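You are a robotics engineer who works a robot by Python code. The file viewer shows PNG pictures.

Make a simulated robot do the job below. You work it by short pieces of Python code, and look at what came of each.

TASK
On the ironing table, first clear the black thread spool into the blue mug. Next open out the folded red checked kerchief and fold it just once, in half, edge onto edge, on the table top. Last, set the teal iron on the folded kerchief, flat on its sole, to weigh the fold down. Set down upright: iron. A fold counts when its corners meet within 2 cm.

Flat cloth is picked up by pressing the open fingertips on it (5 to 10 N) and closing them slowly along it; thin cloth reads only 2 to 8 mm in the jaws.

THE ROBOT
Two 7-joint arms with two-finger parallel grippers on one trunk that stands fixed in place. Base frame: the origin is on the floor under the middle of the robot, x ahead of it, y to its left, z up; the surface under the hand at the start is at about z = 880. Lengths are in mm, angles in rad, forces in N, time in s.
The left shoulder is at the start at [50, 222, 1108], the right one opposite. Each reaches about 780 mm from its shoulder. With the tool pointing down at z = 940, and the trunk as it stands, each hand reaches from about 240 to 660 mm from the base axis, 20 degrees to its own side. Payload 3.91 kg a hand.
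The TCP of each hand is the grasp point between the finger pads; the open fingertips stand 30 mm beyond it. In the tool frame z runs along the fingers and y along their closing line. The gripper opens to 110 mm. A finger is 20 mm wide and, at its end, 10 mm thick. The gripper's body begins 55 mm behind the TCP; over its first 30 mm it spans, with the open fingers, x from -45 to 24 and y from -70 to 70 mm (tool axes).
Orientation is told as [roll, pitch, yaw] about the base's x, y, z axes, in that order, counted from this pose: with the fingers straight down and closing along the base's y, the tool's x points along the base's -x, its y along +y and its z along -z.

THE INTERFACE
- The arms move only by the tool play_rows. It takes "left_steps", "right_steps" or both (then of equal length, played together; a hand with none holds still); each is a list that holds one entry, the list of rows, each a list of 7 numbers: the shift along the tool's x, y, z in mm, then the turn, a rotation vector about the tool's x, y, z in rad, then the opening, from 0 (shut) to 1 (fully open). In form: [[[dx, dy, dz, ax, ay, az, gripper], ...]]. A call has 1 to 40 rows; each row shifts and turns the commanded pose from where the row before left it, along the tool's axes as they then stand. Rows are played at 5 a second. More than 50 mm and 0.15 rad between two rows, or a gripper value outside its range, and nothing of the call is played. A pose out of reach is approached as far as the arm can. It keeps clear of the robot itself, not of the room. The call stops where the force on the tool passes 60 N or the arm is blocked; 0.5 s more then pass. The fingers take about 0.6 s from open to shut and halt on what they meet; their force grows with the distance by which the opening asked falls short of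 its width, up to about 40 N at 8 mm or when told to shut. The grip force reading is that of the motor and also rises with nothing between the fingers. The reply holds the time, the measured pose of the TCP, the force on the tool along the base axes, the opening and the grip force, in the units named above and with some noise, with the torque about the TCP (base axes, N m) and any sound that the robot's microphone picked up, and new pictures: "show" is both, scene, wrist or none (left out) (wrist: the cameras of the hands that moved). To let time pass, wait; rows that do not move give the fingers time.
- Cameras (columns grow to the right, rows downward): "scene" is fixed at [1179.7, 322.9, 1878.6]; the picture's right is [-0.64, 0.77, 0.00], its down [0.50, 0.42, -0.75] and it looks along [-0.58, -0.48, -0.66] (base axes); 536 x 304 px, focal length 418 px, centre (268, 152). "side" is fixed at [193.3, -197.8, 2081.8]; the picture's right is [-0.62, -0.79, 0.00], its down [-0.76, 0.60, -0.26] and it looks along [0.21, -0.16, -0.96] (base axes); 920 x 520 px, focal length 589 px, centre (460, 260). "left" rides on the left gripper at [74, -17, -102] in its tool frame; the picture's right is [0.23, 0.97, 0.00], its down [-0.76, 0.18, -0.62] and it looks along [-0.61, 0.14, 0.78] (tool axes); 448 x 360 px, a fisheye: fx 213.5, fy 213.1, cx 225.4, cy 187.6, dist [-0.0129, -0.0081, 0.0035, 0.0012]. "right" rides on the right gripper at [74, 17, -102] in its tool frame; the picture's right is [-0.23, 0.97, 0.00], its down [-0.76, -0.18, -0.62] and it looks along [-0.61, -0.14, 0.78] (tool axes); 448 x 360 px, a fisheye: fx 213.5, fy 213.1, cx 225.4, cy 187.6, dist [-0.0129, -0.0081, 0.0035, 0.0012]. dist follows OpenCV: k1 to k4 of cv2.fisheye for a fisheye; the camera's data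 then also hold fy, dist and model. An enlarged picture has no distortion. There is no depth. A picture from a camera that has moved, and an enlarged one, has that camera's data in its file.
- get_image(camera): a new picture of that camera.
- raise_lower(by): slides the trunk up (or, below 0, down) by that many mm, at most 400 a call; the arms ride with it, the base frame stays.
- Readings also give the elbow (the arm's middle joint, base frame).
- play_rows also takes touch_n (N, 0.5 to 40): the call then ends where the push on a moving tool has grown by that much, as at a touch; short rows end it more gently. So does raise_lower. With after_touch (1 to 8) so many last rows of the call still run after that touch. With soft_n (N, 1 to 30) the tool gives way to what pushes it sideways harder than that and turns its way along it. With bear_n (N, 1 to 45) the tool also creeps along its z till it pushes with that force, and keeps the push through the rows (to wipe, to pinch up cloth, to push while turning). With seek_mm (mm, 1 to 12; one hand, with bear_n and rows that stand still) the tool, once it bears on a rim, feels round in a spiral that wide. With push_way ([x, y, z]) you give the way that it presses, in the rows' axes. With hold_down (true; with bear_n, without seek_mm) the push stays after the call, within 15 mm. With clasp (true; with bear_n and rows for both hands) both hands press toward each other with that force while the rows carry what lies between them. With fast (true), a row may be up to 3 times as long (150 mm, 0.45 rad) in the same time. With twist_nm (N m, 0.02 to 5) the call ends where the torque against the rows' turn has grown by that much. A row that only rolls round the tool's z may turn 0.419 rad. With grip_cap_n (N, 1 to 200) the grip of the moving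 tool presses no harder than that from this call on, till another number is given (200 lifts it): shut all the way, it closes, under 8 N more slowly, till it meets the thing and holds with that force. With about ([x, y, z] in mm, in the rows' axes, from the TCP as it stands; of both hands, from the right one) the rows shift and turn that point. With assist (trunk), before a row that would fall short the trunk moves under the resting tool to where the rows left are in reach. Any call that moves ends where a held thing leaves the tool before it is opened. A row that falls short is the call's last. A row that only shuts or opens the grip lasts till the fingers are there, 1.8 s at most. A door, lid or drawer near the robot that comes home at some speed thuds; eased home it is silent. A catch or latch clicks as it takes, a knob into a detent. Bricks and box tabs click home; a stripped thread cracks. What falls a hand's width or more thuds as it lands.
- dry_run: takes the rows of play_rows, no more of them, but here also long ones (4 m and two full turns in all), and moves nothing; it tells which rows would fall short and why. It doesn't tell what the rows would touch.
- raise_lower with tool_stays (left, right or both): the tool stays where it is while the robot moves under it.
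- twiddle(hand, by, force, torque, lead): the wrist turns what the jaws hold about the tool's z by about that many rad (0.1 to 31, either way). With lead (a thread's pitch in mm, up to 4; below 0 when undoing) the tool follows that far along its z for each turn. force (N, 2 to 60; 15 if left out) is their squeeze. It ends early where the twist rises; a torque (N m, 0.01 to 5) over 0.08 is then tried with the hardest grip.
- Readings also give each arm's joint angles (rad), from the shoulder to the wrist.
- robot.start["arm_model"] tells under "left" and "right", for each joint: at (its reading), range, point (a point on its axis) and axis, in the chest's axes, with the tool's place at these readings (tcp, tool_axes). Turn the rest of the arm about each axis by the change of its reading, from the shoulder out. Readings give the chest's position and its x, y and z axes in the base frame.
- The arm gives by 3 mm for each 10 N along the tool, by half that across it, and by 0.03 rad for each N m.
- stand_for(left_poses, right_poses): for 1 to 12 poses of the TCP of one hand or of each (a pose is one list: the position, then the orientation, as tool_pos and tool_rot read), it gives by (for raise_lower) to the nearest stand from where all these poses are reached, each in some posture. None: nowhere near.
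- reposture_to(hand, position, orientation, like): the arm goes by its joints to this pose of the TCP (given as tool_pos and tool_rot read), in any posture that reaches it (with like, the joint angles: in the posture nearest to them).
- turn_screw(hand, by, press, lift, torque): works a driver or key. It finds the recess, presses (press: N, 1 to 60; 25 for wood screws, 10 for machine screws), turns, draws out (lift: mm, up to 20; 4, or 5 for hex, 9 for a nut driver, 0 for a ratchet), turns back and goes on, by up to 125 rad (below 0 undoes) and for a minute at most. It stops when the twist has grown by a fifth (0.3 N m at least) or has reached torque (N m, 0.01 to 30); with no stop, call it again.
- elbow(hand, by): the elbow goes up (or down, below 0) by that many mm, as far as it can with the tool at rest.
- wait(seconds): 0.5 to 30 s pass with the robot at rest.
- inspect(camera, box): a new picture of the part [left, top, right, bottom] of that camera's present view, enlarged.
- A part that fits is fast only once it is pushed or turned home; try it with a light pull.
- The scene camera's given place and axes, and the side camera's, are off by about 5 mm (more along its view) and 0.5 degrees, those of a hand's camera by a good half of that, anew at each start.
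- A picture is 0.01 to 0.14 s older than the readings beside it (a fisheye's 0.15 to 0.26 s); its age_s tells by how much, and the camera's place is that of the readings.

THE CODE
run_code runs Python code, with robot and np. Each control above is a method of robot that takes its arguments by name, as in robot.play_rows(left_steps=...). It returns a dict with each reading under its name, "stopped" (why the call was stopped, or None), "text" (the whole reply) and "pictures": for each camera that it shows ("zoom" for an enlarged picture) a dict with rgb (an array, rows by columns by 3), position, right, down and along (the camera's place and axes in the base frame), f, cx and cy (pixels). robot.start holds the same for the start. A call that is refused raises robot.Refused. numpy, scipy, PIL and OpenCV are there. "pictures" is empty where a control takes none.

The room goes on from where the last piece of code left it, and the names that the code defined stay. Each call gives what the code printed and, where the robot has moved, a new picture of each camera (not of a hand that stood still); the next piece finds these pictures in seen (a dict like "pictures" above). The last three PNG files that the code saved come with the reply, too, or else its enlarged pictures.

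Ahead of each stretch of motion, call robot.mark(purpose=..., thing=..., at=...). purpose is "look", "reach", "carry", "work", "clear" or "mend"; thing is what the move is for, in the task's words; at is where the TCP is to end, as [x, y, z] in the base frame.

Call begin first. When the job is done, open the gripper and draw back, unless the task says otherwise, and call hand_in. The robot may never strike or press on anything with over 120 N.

Request:
begin()

```text
The code runs in /workdir/runs/start0.
time: 0.0
left_tool_pos: [341.9, -13.5, 1236.2]
left_tool_rot: [0.0, 0.0, 0.0]
left_wrist_force: [-0.5, -0.4, -0.4]
left_ft_torque: [0.02, -0.03, -0.03]
left_width: 109.9
left_grip_force: 0.0
left_joint angles: [2.224, 0.112, -1.309, 1.295, -0.976, 2.011, -1.733]
left_elbow: [282.3, 232.1, 1292.3]
right_tool_pos: [326.3, -393.2, 1204.2]
right_tool_rot: [-0.001, -0.002, 0.002]
right_wrist_force: [-0.5, -0.1, -0.4]
right_ft_torque: [-0.03, 0.0, -0.01]
right_width: 110.2
right_grip_force: 0.0
right_joint angles: [-0.007, 2.169, 0.473, 1.618, -0.904, 1.922, -2.822]
right_elbow: [66.3, -464.4, 1281.2]
trunk travel left (down, up): [-350.0, 132.0]
chest position: [-0.2, -1.2, 1107.5]
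chest axes: [[1.0, 0.0, 0.0], [0.0, 1.0, 0.0], [0.0, 0.0, 1.0]]
at 0 s; pictures: scene, right, left, side
```

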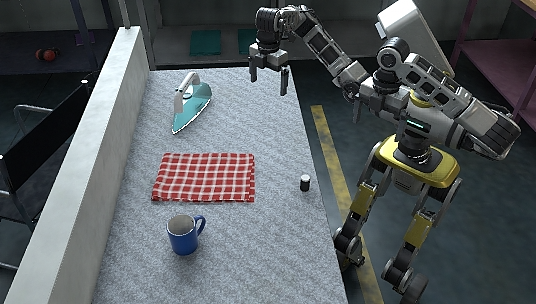

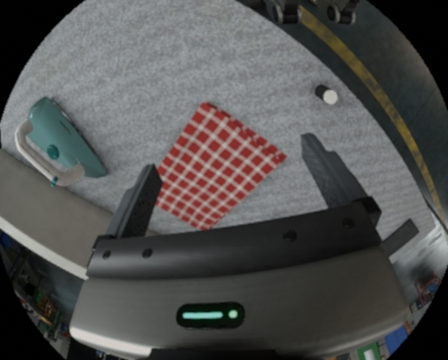

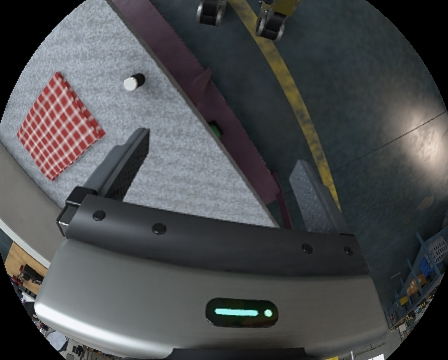

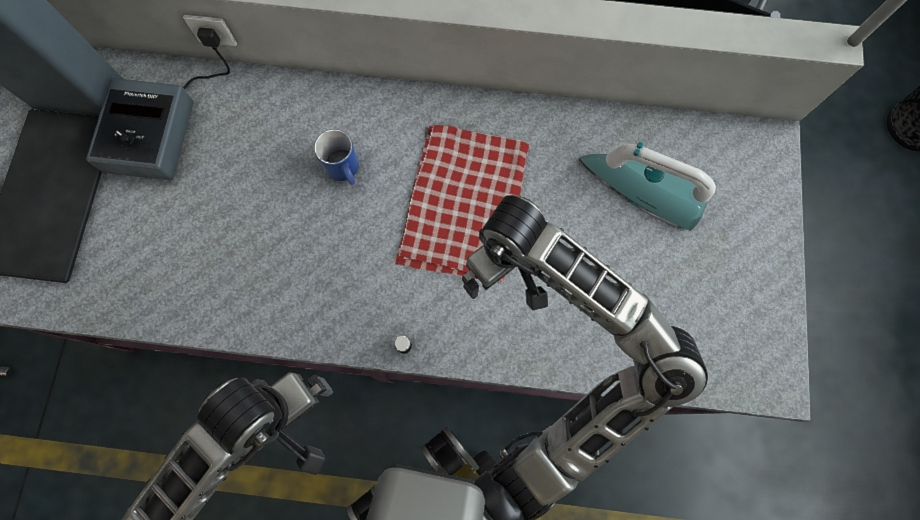

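```python
import numpy as np, cv2
from PIL import Image
print(robot.start.keys())
for k,v in robot.start['pictures'].items():
    print(k,{kk:(vv if kk!='rgb' else vv.shape) for kk,vv in v.items()})
print(robot.start['arm_model'])
r=robot.inspect(camera='side',box=[380,110,560,290])
print(r['text'])
z1=r['pictures']['zoom']
print({kk:(vv if kk!='rgb' else vv.shape) for kk,vv in z1.items()})
r=robot.inspect(camera='scene',box=[140,135,275,220])
z2=r['pictures']['zoom']
r=robot.inspect(camera='right',box=[140,90,300,250])
z3=r['pictures']['zoom']
print({kk:(vv if kk!='rgb' else vv.shape) for kk,vv in z3.items()})
```

```text
dict_keys(['stopped', 'text', 'time', 'left_tool_pos', 'left_tool_rot', 'left_wrist_force', 'left_ft_torque', 'left_width', 'left_grip_force', 'left_joint angles', 'left_elbow', 'right_tool_pos', 'right_tool_rot', 'right_wrist_force', 'right_ft_torque', 'right_width', 'right_grip_force', 'right_joint angles', 'right_elbow', 'trunk travel left (down, up)', 'chest position', 'chest axes', 'pictures', 'arm_model'])
scene {'position': array([1179.7,  322.9, 1878.6]), 'right': array([-0.641 ,  0.7675,  0.    ]), 'down': array([ 0.5036,  0.4206, -0.7546]), 'along': array([-0.5792, -0.4837, -0.6562]), 'f': 417.6, 'cx': 268.0, 'cy': 152.0, 'age_s': 0.045, 'rgb': (304, 536, 3)}
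right {'position': array([ 253.5, -377.9, 1305.6]), 'right': array([ 2.260e-01,  9.742e-01, -5.000e-04]), 'down': array([ 0.7625, -0.1766,  0.6224]), 'along': array([ 0.6062, -0.141 , -0.7827]), 'f': 213.5, 'cx': 225.4, 'cy': 187.6, 'fy': 213.1, 'dist': array([-0.0129, -0.0081,  0.0035,  0.0012]), 'model': 'fisheye', 'age_s': 0.179, 'rgb': (360, 448, 3)}
left {'position': array([ 268.1,  -30.9, 1338. ]), 'right': array([-0.2275,  0.9738,  0.0011]), 'down': array([0.7617, 0.1773, 0.6232]), 'along': array([ 0.6068,  0.1426, -0.782 ]), 'f': 213.5, 'cx': 225.4, 'cy': 187.6, 'fy': 213.1, 'dist': array([-0.0129, -0.0081,  0.0035,  0.0012]), 'model': 'fisheye', 'age_s': 0.209, 'rgb': (360, 448, 3)}
side {'position': array([ 193.3, -197.8, 2081.8]), 'right': array([-0.6188, -0.7855,  0.    ]), 'down': array([-0.758 ,  0.5971, -0.2626]), 'along': array([ 0.2063, -0.1625, -0.9649]), 'f': 589.1, 'cx': 460.0, 'cy': 260.0, 'age_s': 0.039, 'rgb': (520, 920, 3)}
{'left': {'at': [2.22407, 0.11205, -1.30952, 1.29486, -0.97581, 2.00992, -1.73346], 'range': [[-1.15192, 2.96706], [-0.40143, 2.56563], [-2.56563, 2.56563], [0.03491, 2.51327], [-2.86234, 2.86234], [-2.00713, 2.00713], [-3.00197, 3.00197]], 'point': [[50.0, 157.8, 0.0], [50.0, 222.2, 0.0], [120.5, 232.2, 53.9], [283.4, 236.3, 185.2], [312.5, 161.4, 234.5], [341.2, -13.6, 317.7], [341.2, -13.6, 262.7]], 'axis': [[0.0, -1.0, 0.0], [-0.6078, 0.0, 0.7941], [-0.7891, -0.1118, -0.604], [0.6101, -0.2567, -0.7496], [-0.1465, 0.8932, -0.4251], [0.9868, 0.1618, -0.0001], [0.0001, 0.0, 1.0]], 'slides': [False, False, False, False, False, False, False], 'tcp': [341.2, -13.5, 127.7], 'tool_axes': [[-1.0, 0.0001, 0.0001], [0.0001, 1.0, 0.0], [-0.0001, 0.0, -1.0]]}, 'right': {'at': [-0.00785, 2.17032, 0.47386, 1.6174, -0.90391, 1.92073, -2.82237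], 'range': [[-1.15192, 2.96706], [-0.40143, 2.56563], [-2.56563, 2.56563], [0.03491, 2.51327], [-2.86234, 2.86234], [-2.00713, 2.00713], [-3.00197, 3.00197]], 'point': [[50.0, -157.8, 0.0], [50.0, -222.2, 0.0], [50.4, -296.0, 50.4], [69.2, -462.8, 175.3], [152.3, -451.8, 218.5], [326.9, -393.9, 285.7], [326.9, -393.9, 230.7]], 'axis': [[0.0, -1.0, 0.0], [-1.0, 0.0, 0.0078], [0.0044, -0.8257, 0.5642], [-0.4505, 0.502, 0.7383], [0.8916, 0.2956, 0.343], [-0.3148, 0.9492, 0.0003], [0.0001, 0.0004, -1.0]], 'slides': [False, False, False, False, False, False, False], 'tcp': [326.9, -393.9, 95.7], 'tool_axes': [[-1.0, -0.001, -0.0001], [-0.001, 1.0, 0.0004], [0.0001, 0.0004, -1.0]]}}
2.89 times; it has an f, cx and cy of its own
{'position': array([ 193.3, -197.8, 2081.8]), 'right': array([-0.6188, -0.7855,  0.    ]), 'down': array([-0.758 ,  0.5971, -0.2626]), 'along': array([ 0.2063, -0.1625, -0.9649]), 'f': 1701.8, 'cx': 431.1, 'cy': 433.3, 'age_s': 0.039, 'rgb': (520, 920, 3)}
{'position': array([ 253.5, -377.9, 1305.6]), 'right': array([ 2.260e-01,  9.742e-01, -5.000e-04]), 'down': array([ 0.7625, -0.1766,  0.6224]), 'along': array([ 0.6062, -0.141 , -0.7827]), 'f': 522.2, 'cx': 240.8, 'cy': 277.9, 'age_s': 0.179, 'rgb': (448, 448, 3)}
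at 0 s; pictures: 002_zoom.png, 003_zoom.png, 004_zoom.png
```

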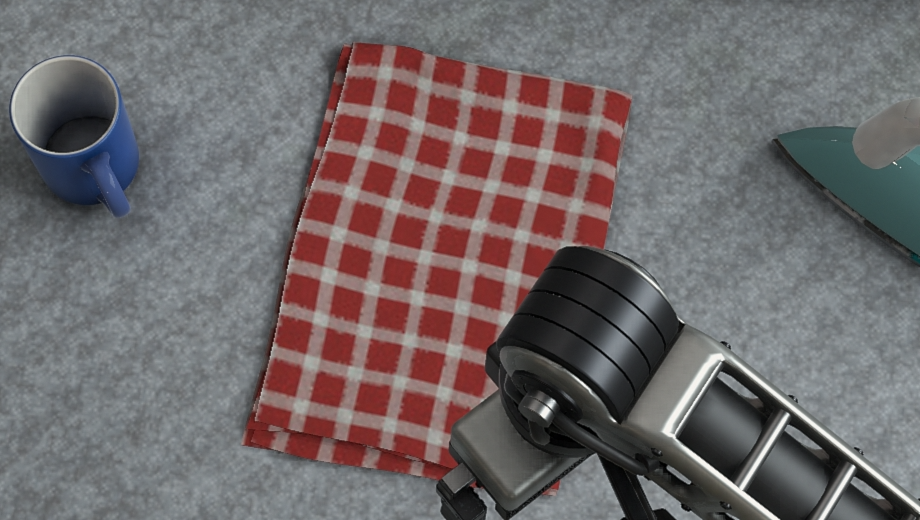

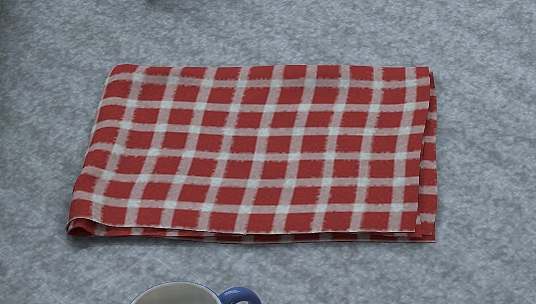

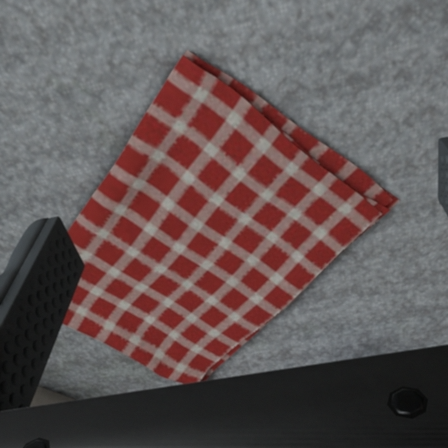

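```python
def zoom(cam,box,name=None,scale=1):
    r=robot.inspect(camera=cam,box=box)
    z=r['pictures']['zoom']
    if name:
        im=Image.fromarray(z['rgb'])
        if scale!=1: im=im.resize((int(im.width*scale),int(im.height*scale)),Image.LANCZOS)
        im.save(name)
    return z
za=zoom('scene',[145,178,205,212],'a.png',2)
zb=zoom('scene',[210,178,270,212],'b.png',2)
zc=zoom('side',[385,230,475,285],'c.png',1.3)
```

```text
at 0 s; pictures: a.png, b.png, c.png
```

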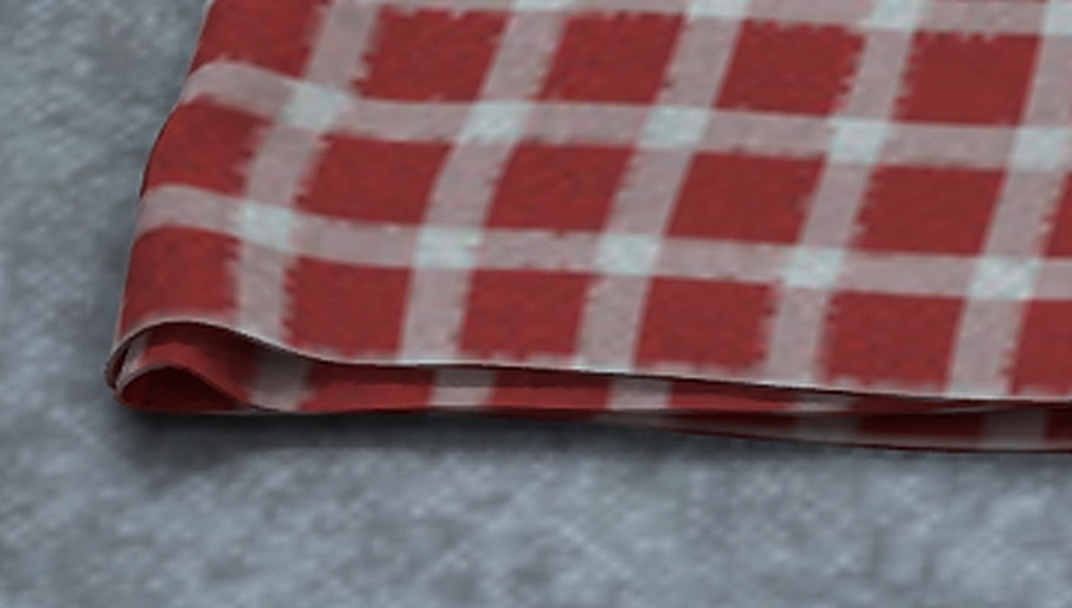

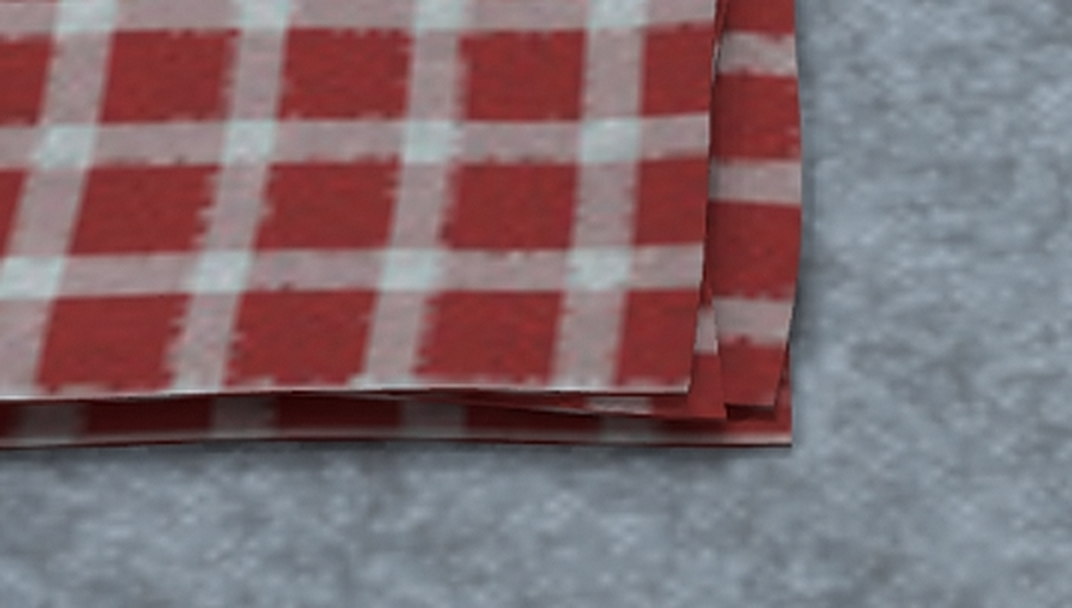

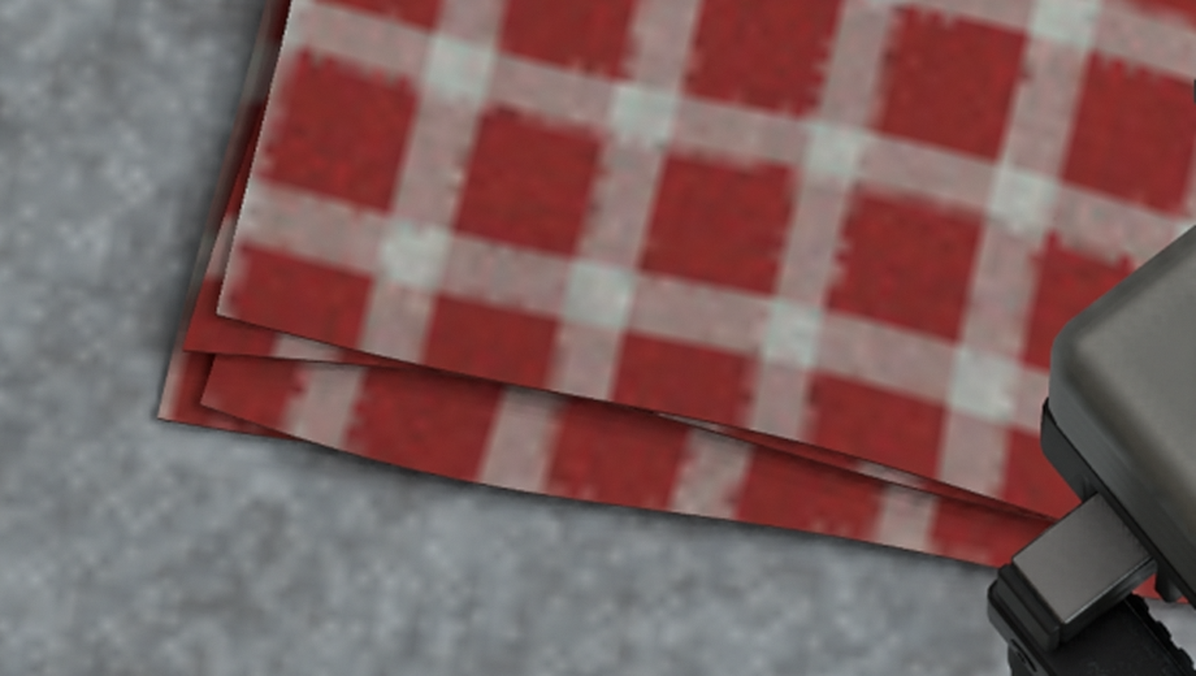

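```python
def ray(c,u,v):
    if c.get('model')=='fisheye':
        K=np.array([[c['f'],0,c['cx']],[0,c['fy'],c['cy']],[0,0,1]])
        xd=(u-c['cx'])/c['f']; yd=(v-c['cy'])/c['fy']
        thd=np.hypot(xd,yd); k=c['dist']; th=thd
        for _ in range(20):
            th=thd/(1+k[0]*th**2+k[1]*th**4+k[2]*th**6+k[3]*th**8)
        s=np.sin(th)/max(thd,1e-9)
        d=c['right']*xd*s+c['down']*yd*s+c['along']*np.cos(th)
    else:
        d=c['right']*(u-c['cx'])/c['f']+c['down']*(v-c['cy'])/c['f']+c['along']
    return np.array(c['position'],float),d/np.linalg.norm(d)
def onz(c,u,v,z):
    p,d=ray(c,u,v); return p+d*(z-p[2])/d[2]
def proj(c,P):
    q=np.array(P,float)-c['position']
    x,y,z=q@c['right'],q@c['down'],q@c['along']
    if c.get('model')=='fisheye':
        r=np.hypot(x,y); th=np.arctan2(r,z); k=c['dist']
        thd=th*(1+k[0]*th**2+k[1]*th**4+k[2]*th**6+k[3]*th**8)
        return np.array([c['cx']+c['f']*thd*x/r,c['cy']+c['fy']*thd*y/r])
    return np.array([c['cx']+c['f']*x/z,c['cy']+c['f']*y/z])
def tri(*obs):
    A=np.zeros((3,3));b=np.zeros(3);rs=[]
    for c,u,v in obs:
        p,d=ray(c,u,v);M=np.eye(3)-np.outer(d,d);A+=M;b+=M@p;rs.append((p,M))
    X=np.linalg.solve(A,b)
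    return X.round(1),[round(float(np.linalg.norm(M@(X-p))),1) for p,M in rs]
np.set_printoptions(suppress=True,precision=2,linewidth=150)
S0=robot.start['pictures']
print('NL bottom',tri((zc,158/1.3,418/1.3),(zb,791/2,445/2),(z3,398,200)))
print('NL bottom',tri((zc,158/1.3,418/1.3),(zb,791/2,445/2)))
print('NL top',tri((zc,217/1.3,314/1.3),(zb,689/2,392/2)))
print('FR',tri((z1,631,96),(z2,118,65)))
print('NR',tri((z3,190,52),(z2,433,70)))
for n,(u,v) in dict(FL=(347,44),FR=(631,96),NL=(243,444),NR=(558,494)).items(): print(n,onz(z1,u,v,885))
zs=zoom('side',[380,325,425,365],'a.png')
zs2=zoom('scene',[285,168,325,198],'b.png',2)
zs3=zoom('right',[300,70,360,120],'c.png',2)
```

```text
NL bottom (array([ 523.8, -287.2,  885.5]), [4.3, 4.3, 5.0])
NL bottom (array([ 525. , -283. ,  891.4]), [2.1, 2.1])
NL top (array([ 531.5, -301.2,  898. ]), [2.2, 2.2])
FR (array([ 557.3, -675.8,  903.1]), [4.0, 4.0])
NR (array([ 352.4, -438.4,  890.9]), [2.7, 2.7])
FL [ 735.97 -542.06  885.  ]
FR [ 565.44 -686.97  885.  ]
NL [ 527.53 -286.86  885.  ]
NR [ 356.83 -443.21  885.  ]
at 0 s; pictures: a.png, b.png, c.png
```

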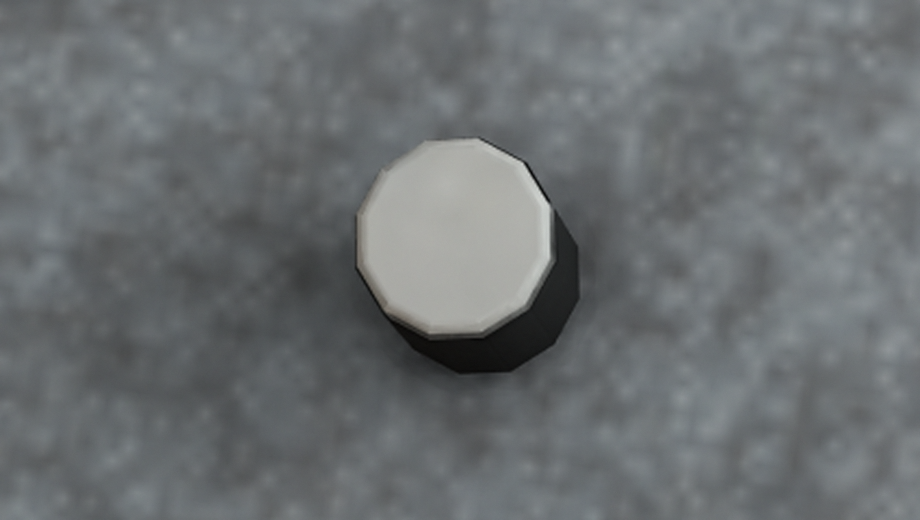

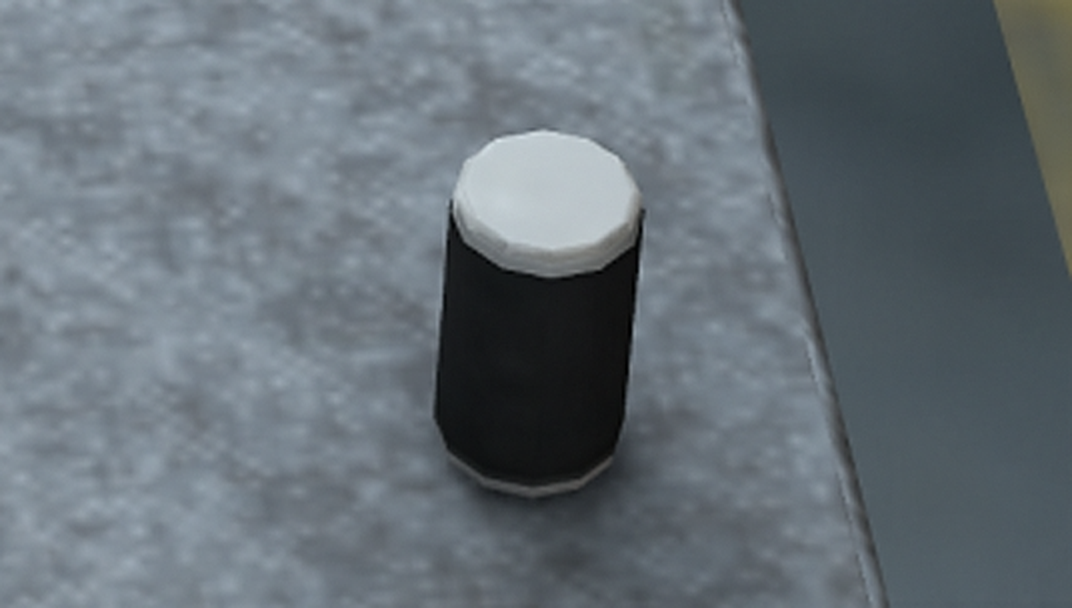

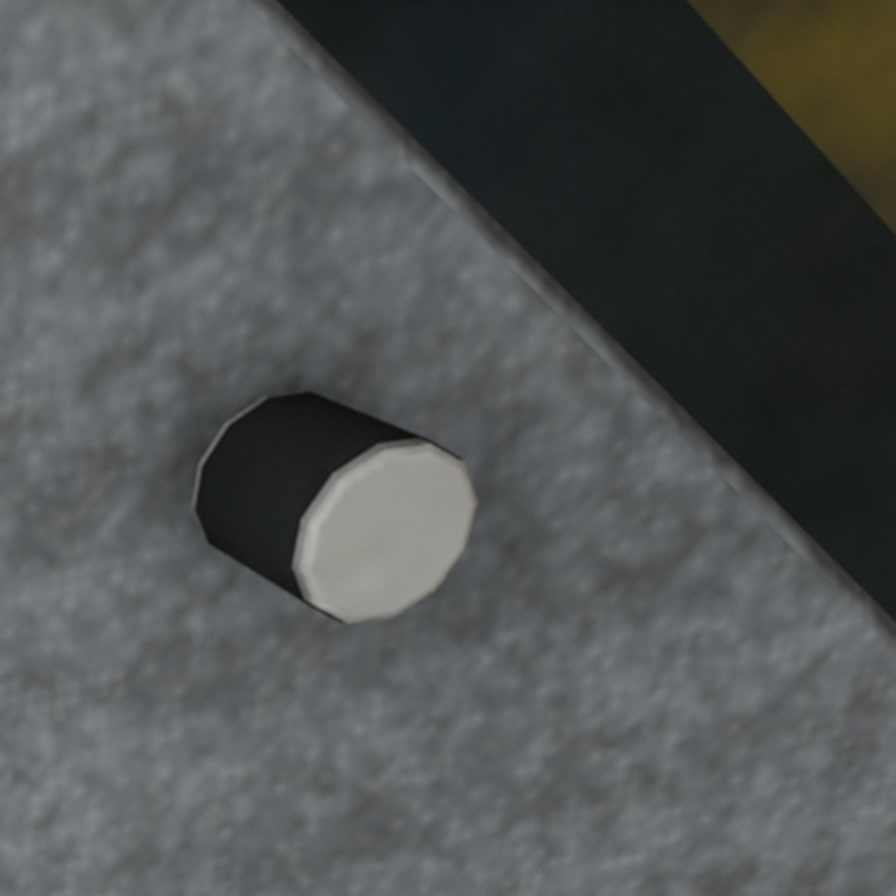

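```python
zs4=zoom('left',[110,60,160,105],'d.png',2)
zm1=zoom('side',[300,120,380,195],'a.png')
zm2=zoom('scene',[155,205,220,262],'b.png',2)
print('spool',tri((zs,454,235),(zs2,547/2,193/2),(zs3,387/2,532/2)))
```

```text
spool (array([ 373.1, -200. ,  938.6]), [3.2, 4.7, 4.4])
at 0 s; pictures: d.png, a.png, b.png
```

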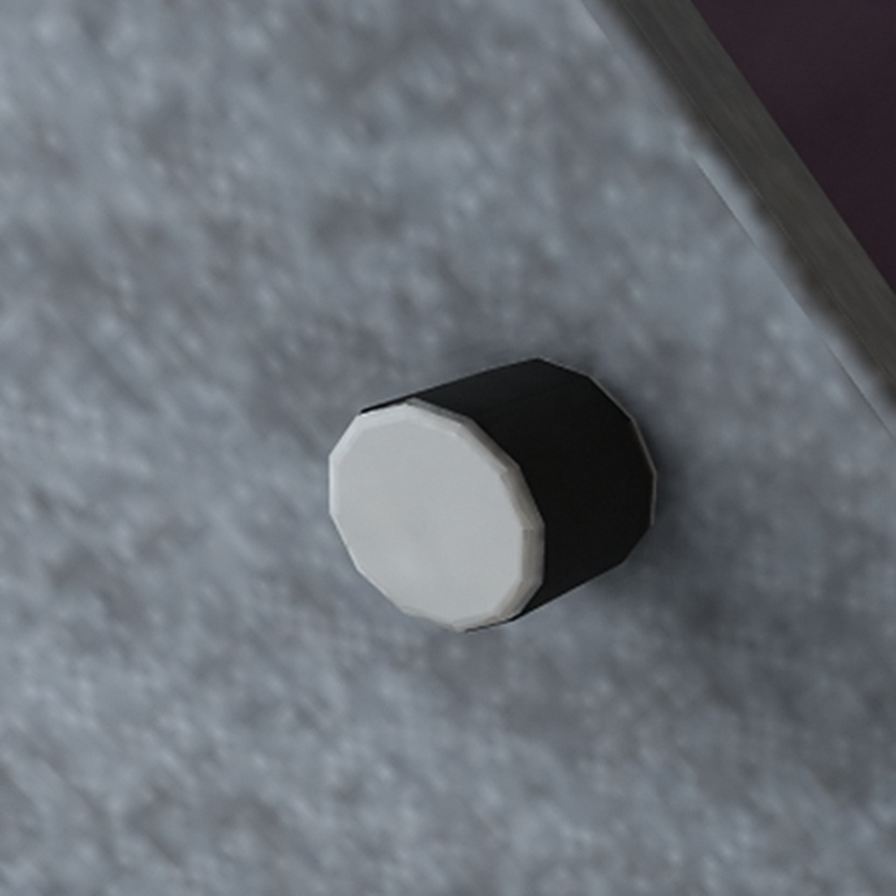

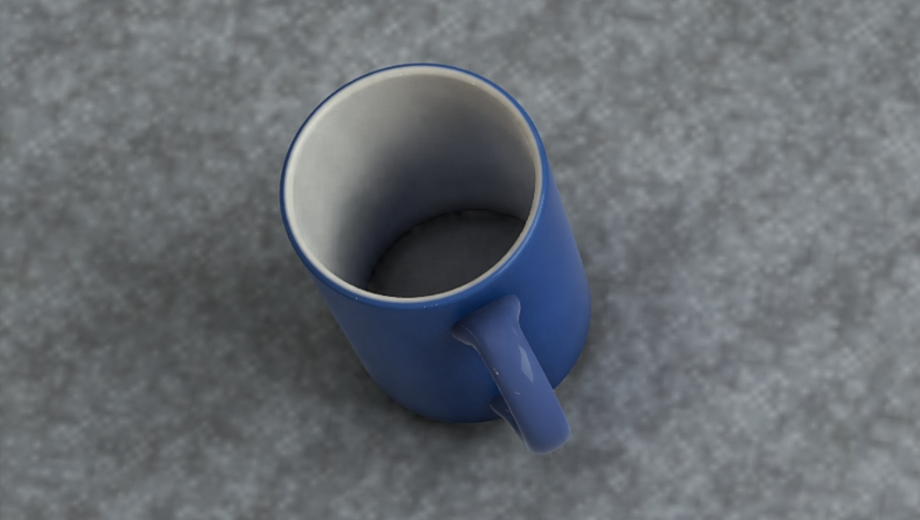

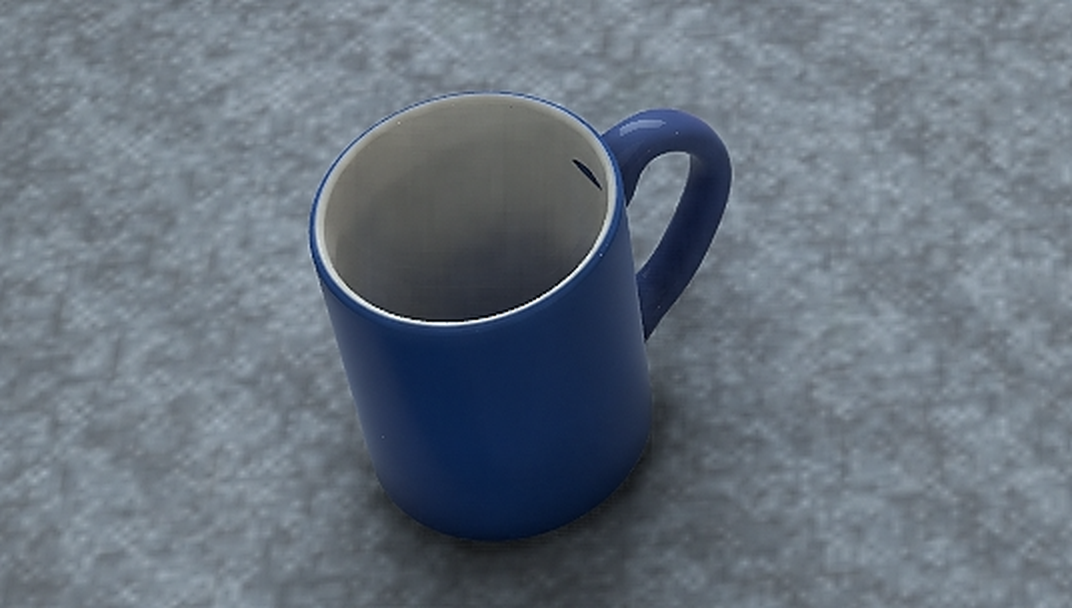

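```python
zi1=zoom('side',[570,130,730,240],'a.png')
zi2=zoom('scene',[155,65,235,140],'b.png',2)
zi3=zoom('right',[5,85,125,200],'c.png',2)
```

```text
at 0 s; pictures: a.png, b.png, c.png
```

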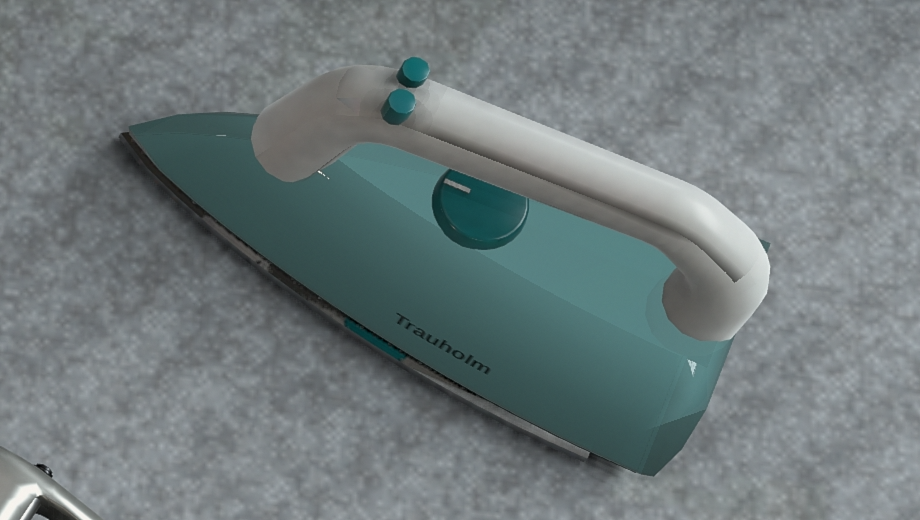

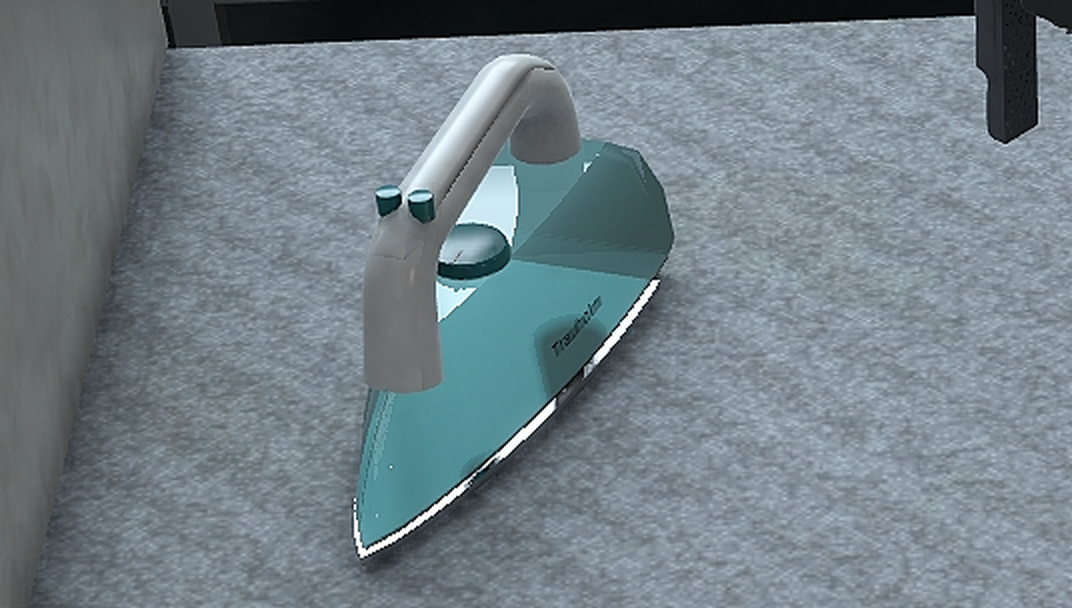

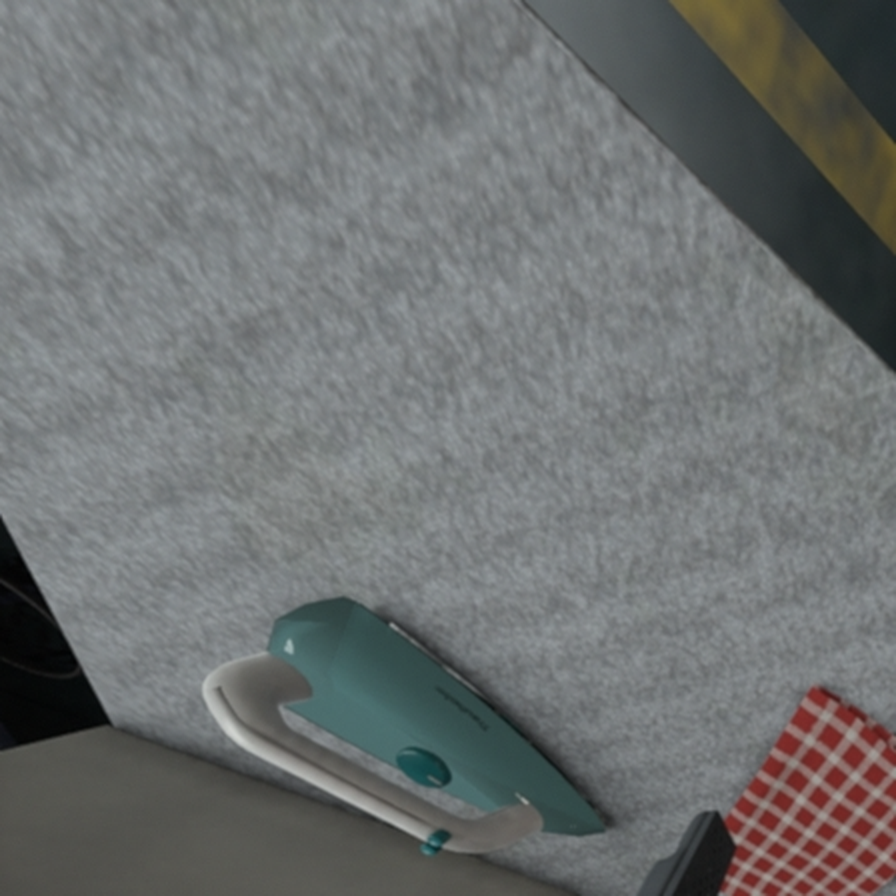

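```python
print('spool all',tri((zs,454,235),(zs2,547/2,193/2),(zs3,387/2,532/2),(zs4,432/2,517/2)))
print('spool hands',tri((zs3,387/2,532/2),(zs4,432/2,517/2)))
print('mug rim',tri((zm1,414,184),(zm2,466/2,210/2)))
print('iron tip',tri((zi1,121,135),(zi2,362/2,556/2),(zi3,607/2,829/2)))
print('iron btn1',tri((zi1,401,102),(zi2,422/2,197/2),(zi3,440/2,838/2)))
print('iron btn2',tri((zi1,415,69),(zi2,388/2,192/2),(zi3,428/2,849/2)))
print('dial',tri((zi1,482,196),(zi2,473/2,245/2),(zi3,421/2,768/2)))
for u,v in [(281,190),(549,190),(420,63),(410,307)]: print(onz(zm1,u,v,985))
sd=S0['side']
for n,(u,v) in dict(e1=(0,323),e2=(400,371),e3=(809,418),c=(800,120),w=(400,82),w0=(120,50),wt1=(863,64),wt2=(400,24)).items(): print(n,onz(sd,u,v,880))
def topview(c,z=882,x0=0,x1=1100,y0=-1200,y1=200,s=1.0):
    xs=np.arange(x1,x0,-1/s); ys=np.arange(y1,y0,-1/s)
    X,Y=np.meshgrid(xs,ys,indexing='ij')
    q=np.stack([X,Y,np.full_like(X,z)],-1)-c['position']
    x,y,zz=q@c['right'],q@c['down'],q@c['along']
    U=c['cx']+c['f']*x/zz;V=c['cy']+c['f']*y/zz
    im=cv2.remap(c['rgb'],U.astype('f4'),V.astype('f4'),cv2.INTER_CUBIC)
    im=im.copy()
    for xx in range(int(np.ceil(x0/100))*100,x1,100):
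        r=int((x1-xx)*s);cv2.line(im,(0,r),(im.shape[1],r),(255,255,0),1);cv2.putText(im,str(xx),(2,r-2),0,0.45,(255,255,0),1)
    for yy in range(int(np.ceil(y0/100))*100,y1,100):
        cc=int((y1-yy)*s);cv2.line(im,(cc,0),(cc,im.shape[0]),(255,255,0),1);cv2.putText(im,str(yy),(cc+2,12),0,0.45,(255,255,0),1)
    return im
Image.fromarray(topview(sd,x0=-200,x1=1200,y0=-1300,y1=400,s=0.7)).save('a.png')
```

```text
spool all (array([ 372.1, -199.6,  937.1]), [4.4, 4.3, 4.4, 3.2])
spool hands (array([ 373.1, -201.2,  930.6]), [2.3, 2.3])
mug rim (array([ 774.2, -326.5,  984.9]), [2.0, 2.0])
iron tip (array([ 461.9, -742.4,  897.5]), [5.0, 1.3, 4.0])
iron btn1 (array([ 371.1, -777.3, 1030.8]), [5.9, 3.7, 6.2])
iron btn2 (array([ 378.1, -792.4, 1032.1]), [5.4, 2.7, 4.7])
dial (array([ 326.1, -805.8,  972.7]), [7.3, 3.2, 5.0])
[ 798.06 -296.36  985.  ]
[ 749.37 -358.16  985.  ]
[ 806.54 -352.05  985.  ]
[ 744.06 -304.72  985.  ]
e1 [929.68 425.16 880.  ]
e2 [ 343.17 -162.24  880.  ]
e3 [-228.76 -740.71  880.  ]
c [  232.31 -1206.86   880.  ]
w [ 869.63 -554.6   880.  ]
w0 [1343.18  -90.21  880.  ]
wt1 [  241.48 -1428.34   880.  ]
wt2 [ 994.3  -647.52  880.  ]
at 0 s; pictures: a.png
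```

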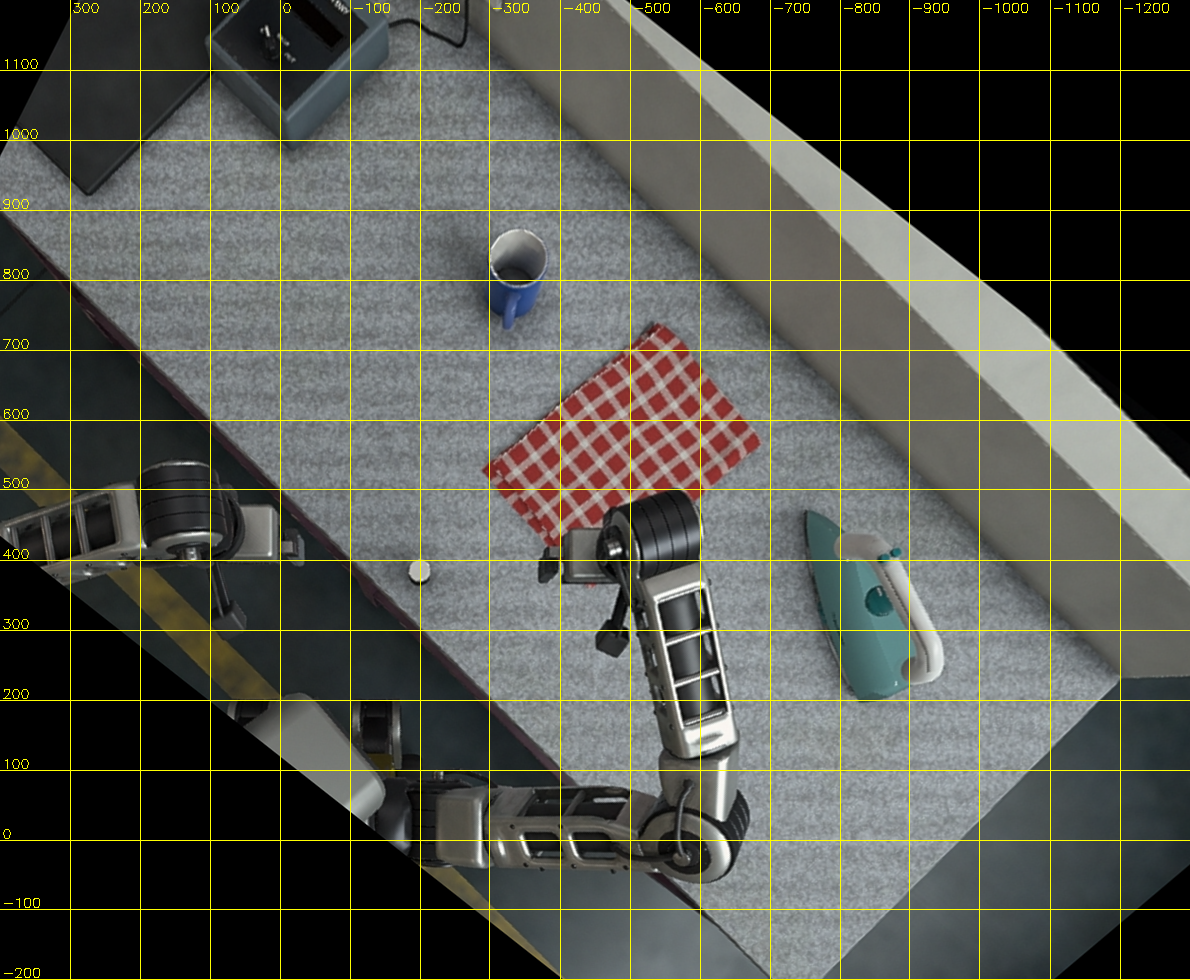

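```python
from scipy.spatial.transform import Rotation as Ro, Slerp
R0=np.diag([-1.,1,-1])
def rpy2R(r): return Ro.from_euler('xyz',r).as_matrix()@R0
def R2rpy(R): return Ro.from_matrix(R@R0.T).as_euler('xyz')
s2=np.sqrt(.5)
def uv(p): return np.array([(p[0]+p[1])*s2,(p[0]-p[1])*s2]+list(p[2:]))
def xy(u,v,z=None):
    a=[(u+v)*s2,(u-v)*s2]
    return np.array(a if z is None else a+[z])
def Rt(az,tilt,roll=0.):
    # tool leans by tilt (deg) so that the fingers point toward azimuth az; roll about the tool's z (0: camera on the side away from az)
    return (Ro.from_euler('z',az,degrees=True)*Ro.from_euler('y',-tilt,degrees=True)).as_matrix()@R0@Ro.from_euler('z',roll,degrees=True).as_matrix()
AM=robot.start['arm_model']
def fk(h,q,chest):
    m=AM[h];R=np.eye(3);t=np.zeros(3);pts=[];axs=[]
    for i in range(7):
        p=np.array(m['point'][i]);a=np.array(m['axis'][i]);a=a/np.linalg.norm(a)
        pts.append(R@p+t+chest);axs.append(R@a)
        Ri=Ro.from_rotvec(a*(q[i]-m['at'][i])).as_matrix()
        t=t+R@(p-Ri@p);R=R@Ri
    return R@np.array(m['tcp'])+t+chest,R@np.array(m['tool_axes']).T,np.array(pts),np.array(axs)
ST=dict(robot.start)
def cur(h): return np.array(ST[h+'_tool_pos'],float),rpy2R(ST[h+'_tool_rot'])
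for h in ('left','right'):
    q=np.array(ST[h+'_joint angles']);q2=q.copy();q2[3]=0.035
    for e in (0.035,0.2,0.4,0.6,2.51):
        q2[3]=e;P=fk(h,q2,np.zeros(3))[2];print(h,e,np.linalg.norm(P[5]-P[1]))
def pose(p,R): return [float(x) for x in list(p)+list(R2rpy(R))]
for t in (35,40,45,50,55):
    R=Rt(-8,t);G=np.array([776,-327,982.]);p=G-20*R[:,2]
    print(t,robot.stand_for(right_poses=[pose(p,R)])['text'])
```

```text
left 0.035 586.229856325469
left 0.2 586.6858566291024
left 0.4 581.8913183736476
left 0.6 571.2843240745743
left 2.51 220.06488025711766
right 0.035 586.2475803376807
right 0.2 586.7051830925694
right 0.4 581.9124180312677
right 0.6 571.3069951317816
right 2.51 220.0907471749335
35 by: None
40 by: None
45 by: None
50 by: None
55 by: None
at 0 s; pictures: scene, side
```

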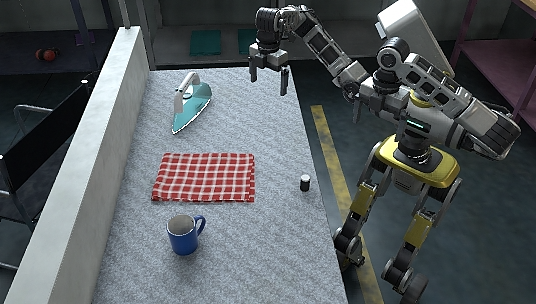

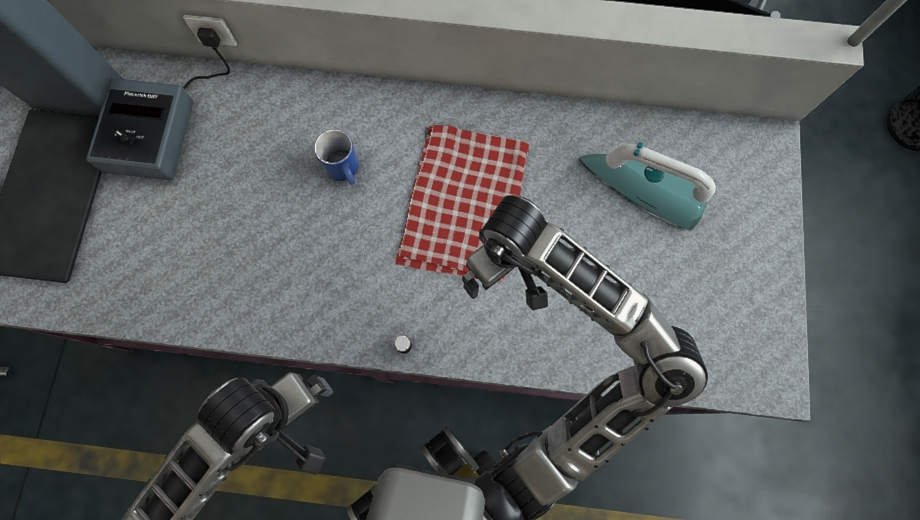

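```python
def rows_from(h,poses,start=None):
    p,R=start if start is not None else cur(h)
    rows=[]
    for (p2,R2,g) in poses:
        d=R.T@(np.array(p2)-p);a=Ro.from_matrix(R.T@R2).as_rotvec()
        rows.append([float(x) for x in list(d)+list(a)+[g]]);p,R=np.array(p2,float),R2
    return rows
for t in (45,50,55,60,70,80):
    R=Rt(-8,t);G=np.array([776,-327,982.]);p=G-20*R[:,2]
    w=p-190*R[:,2]
    print(t,R[:,2],R2rpy(R),'wrist dist',np.linalg.norm(w-[50,-223,1108]),robot.stand_for(right_poses=[pose(p,R)])['text'])
    r=robot.dry_run(right_steps=[rows_from('right',[(p,R,1)])]);print(r['text'])
print(r.keys())
```

```text
45 [ 0.7  -0.1  -0.71] [-0.   -0.79 -0.14] wrist dist 585.3517416171615 by: None
right hand would fall short: row 1 (row 1: joint 1, 2 at its end (1 is at the shoulder); short by 80.0 mm and 0.14 rad; another posture of the arm reaches the last pose; with assist the robot looks for a place from which the rows are in reach)
50 [ 0.76 -0.11 -0.64] [ 0.   -0.87 -0.14] wrist dist 572.613105379483 by: None
right hand would fall short: row 1 (row 1: joint 1, 2 at its end (1 is at the shoulder); short by 66.0 mm and 0.122 rad; another posture of the arm reaches the last pose; with assist the robot looks for a place from which the rows are in reach)
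55 [ 0.81 -0.11 -0.57] [ 0.   -0.96 -0.14] wrist dist 561.4174946438987 by: None
right hand would fall short: row 1 (row 1: joint 1, 2 at its end (1 is at the shoulder); short by 56.0 mm and 0.122 rad; another posture of the arm reaches the last pose; with assist the robot looks for a place from which the rows are in reach)
60 [ 0.86 -0.12 -0.5 ] [ 0.   -1.05 -0.14] wrist dist 551.9463664315201 by: 0.0
right hand would fall short: row 1 (row 1: joint 1, 2 at its end (1 is at the shoulder); short by 49.0 mm and 0.105 rad; another posture of the arm reaches the last pose; with assist the robot looks for a place from which the rows are in reach)
70 [ 0.93 -0.13 -0.34] [ 0.   -1.22 -0.14] wrist dist 538.8072505045507 by: 0.0
right hand would fall short: row 1 (row 1: joint 1, 2 at its end (1 is at the shoulder); short by 42.0 mm and 0.105 rad; another posture of the arm reaches the last pose; with assist the robot looks for a place from which the rows are in reach)
80 [ 0.98 -0.14 -0.17] [-0.   -1.4  -0.14] wrist dist 534.1597236099043 by: -100.0
right hand would fall short: row 1 (row 1: joint 1, 2, 5 at its end (1 is at the shoulder); short by 45.0 mm and 0.14 rad; another posture of the arm reaches the last pose; with assist the robot looks for a place from which the rows are in reach)
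dict_keys(['stopped', 'text', 'right hand would fall short', 'pictures'])
at 0 s; pictures: scene, side
```

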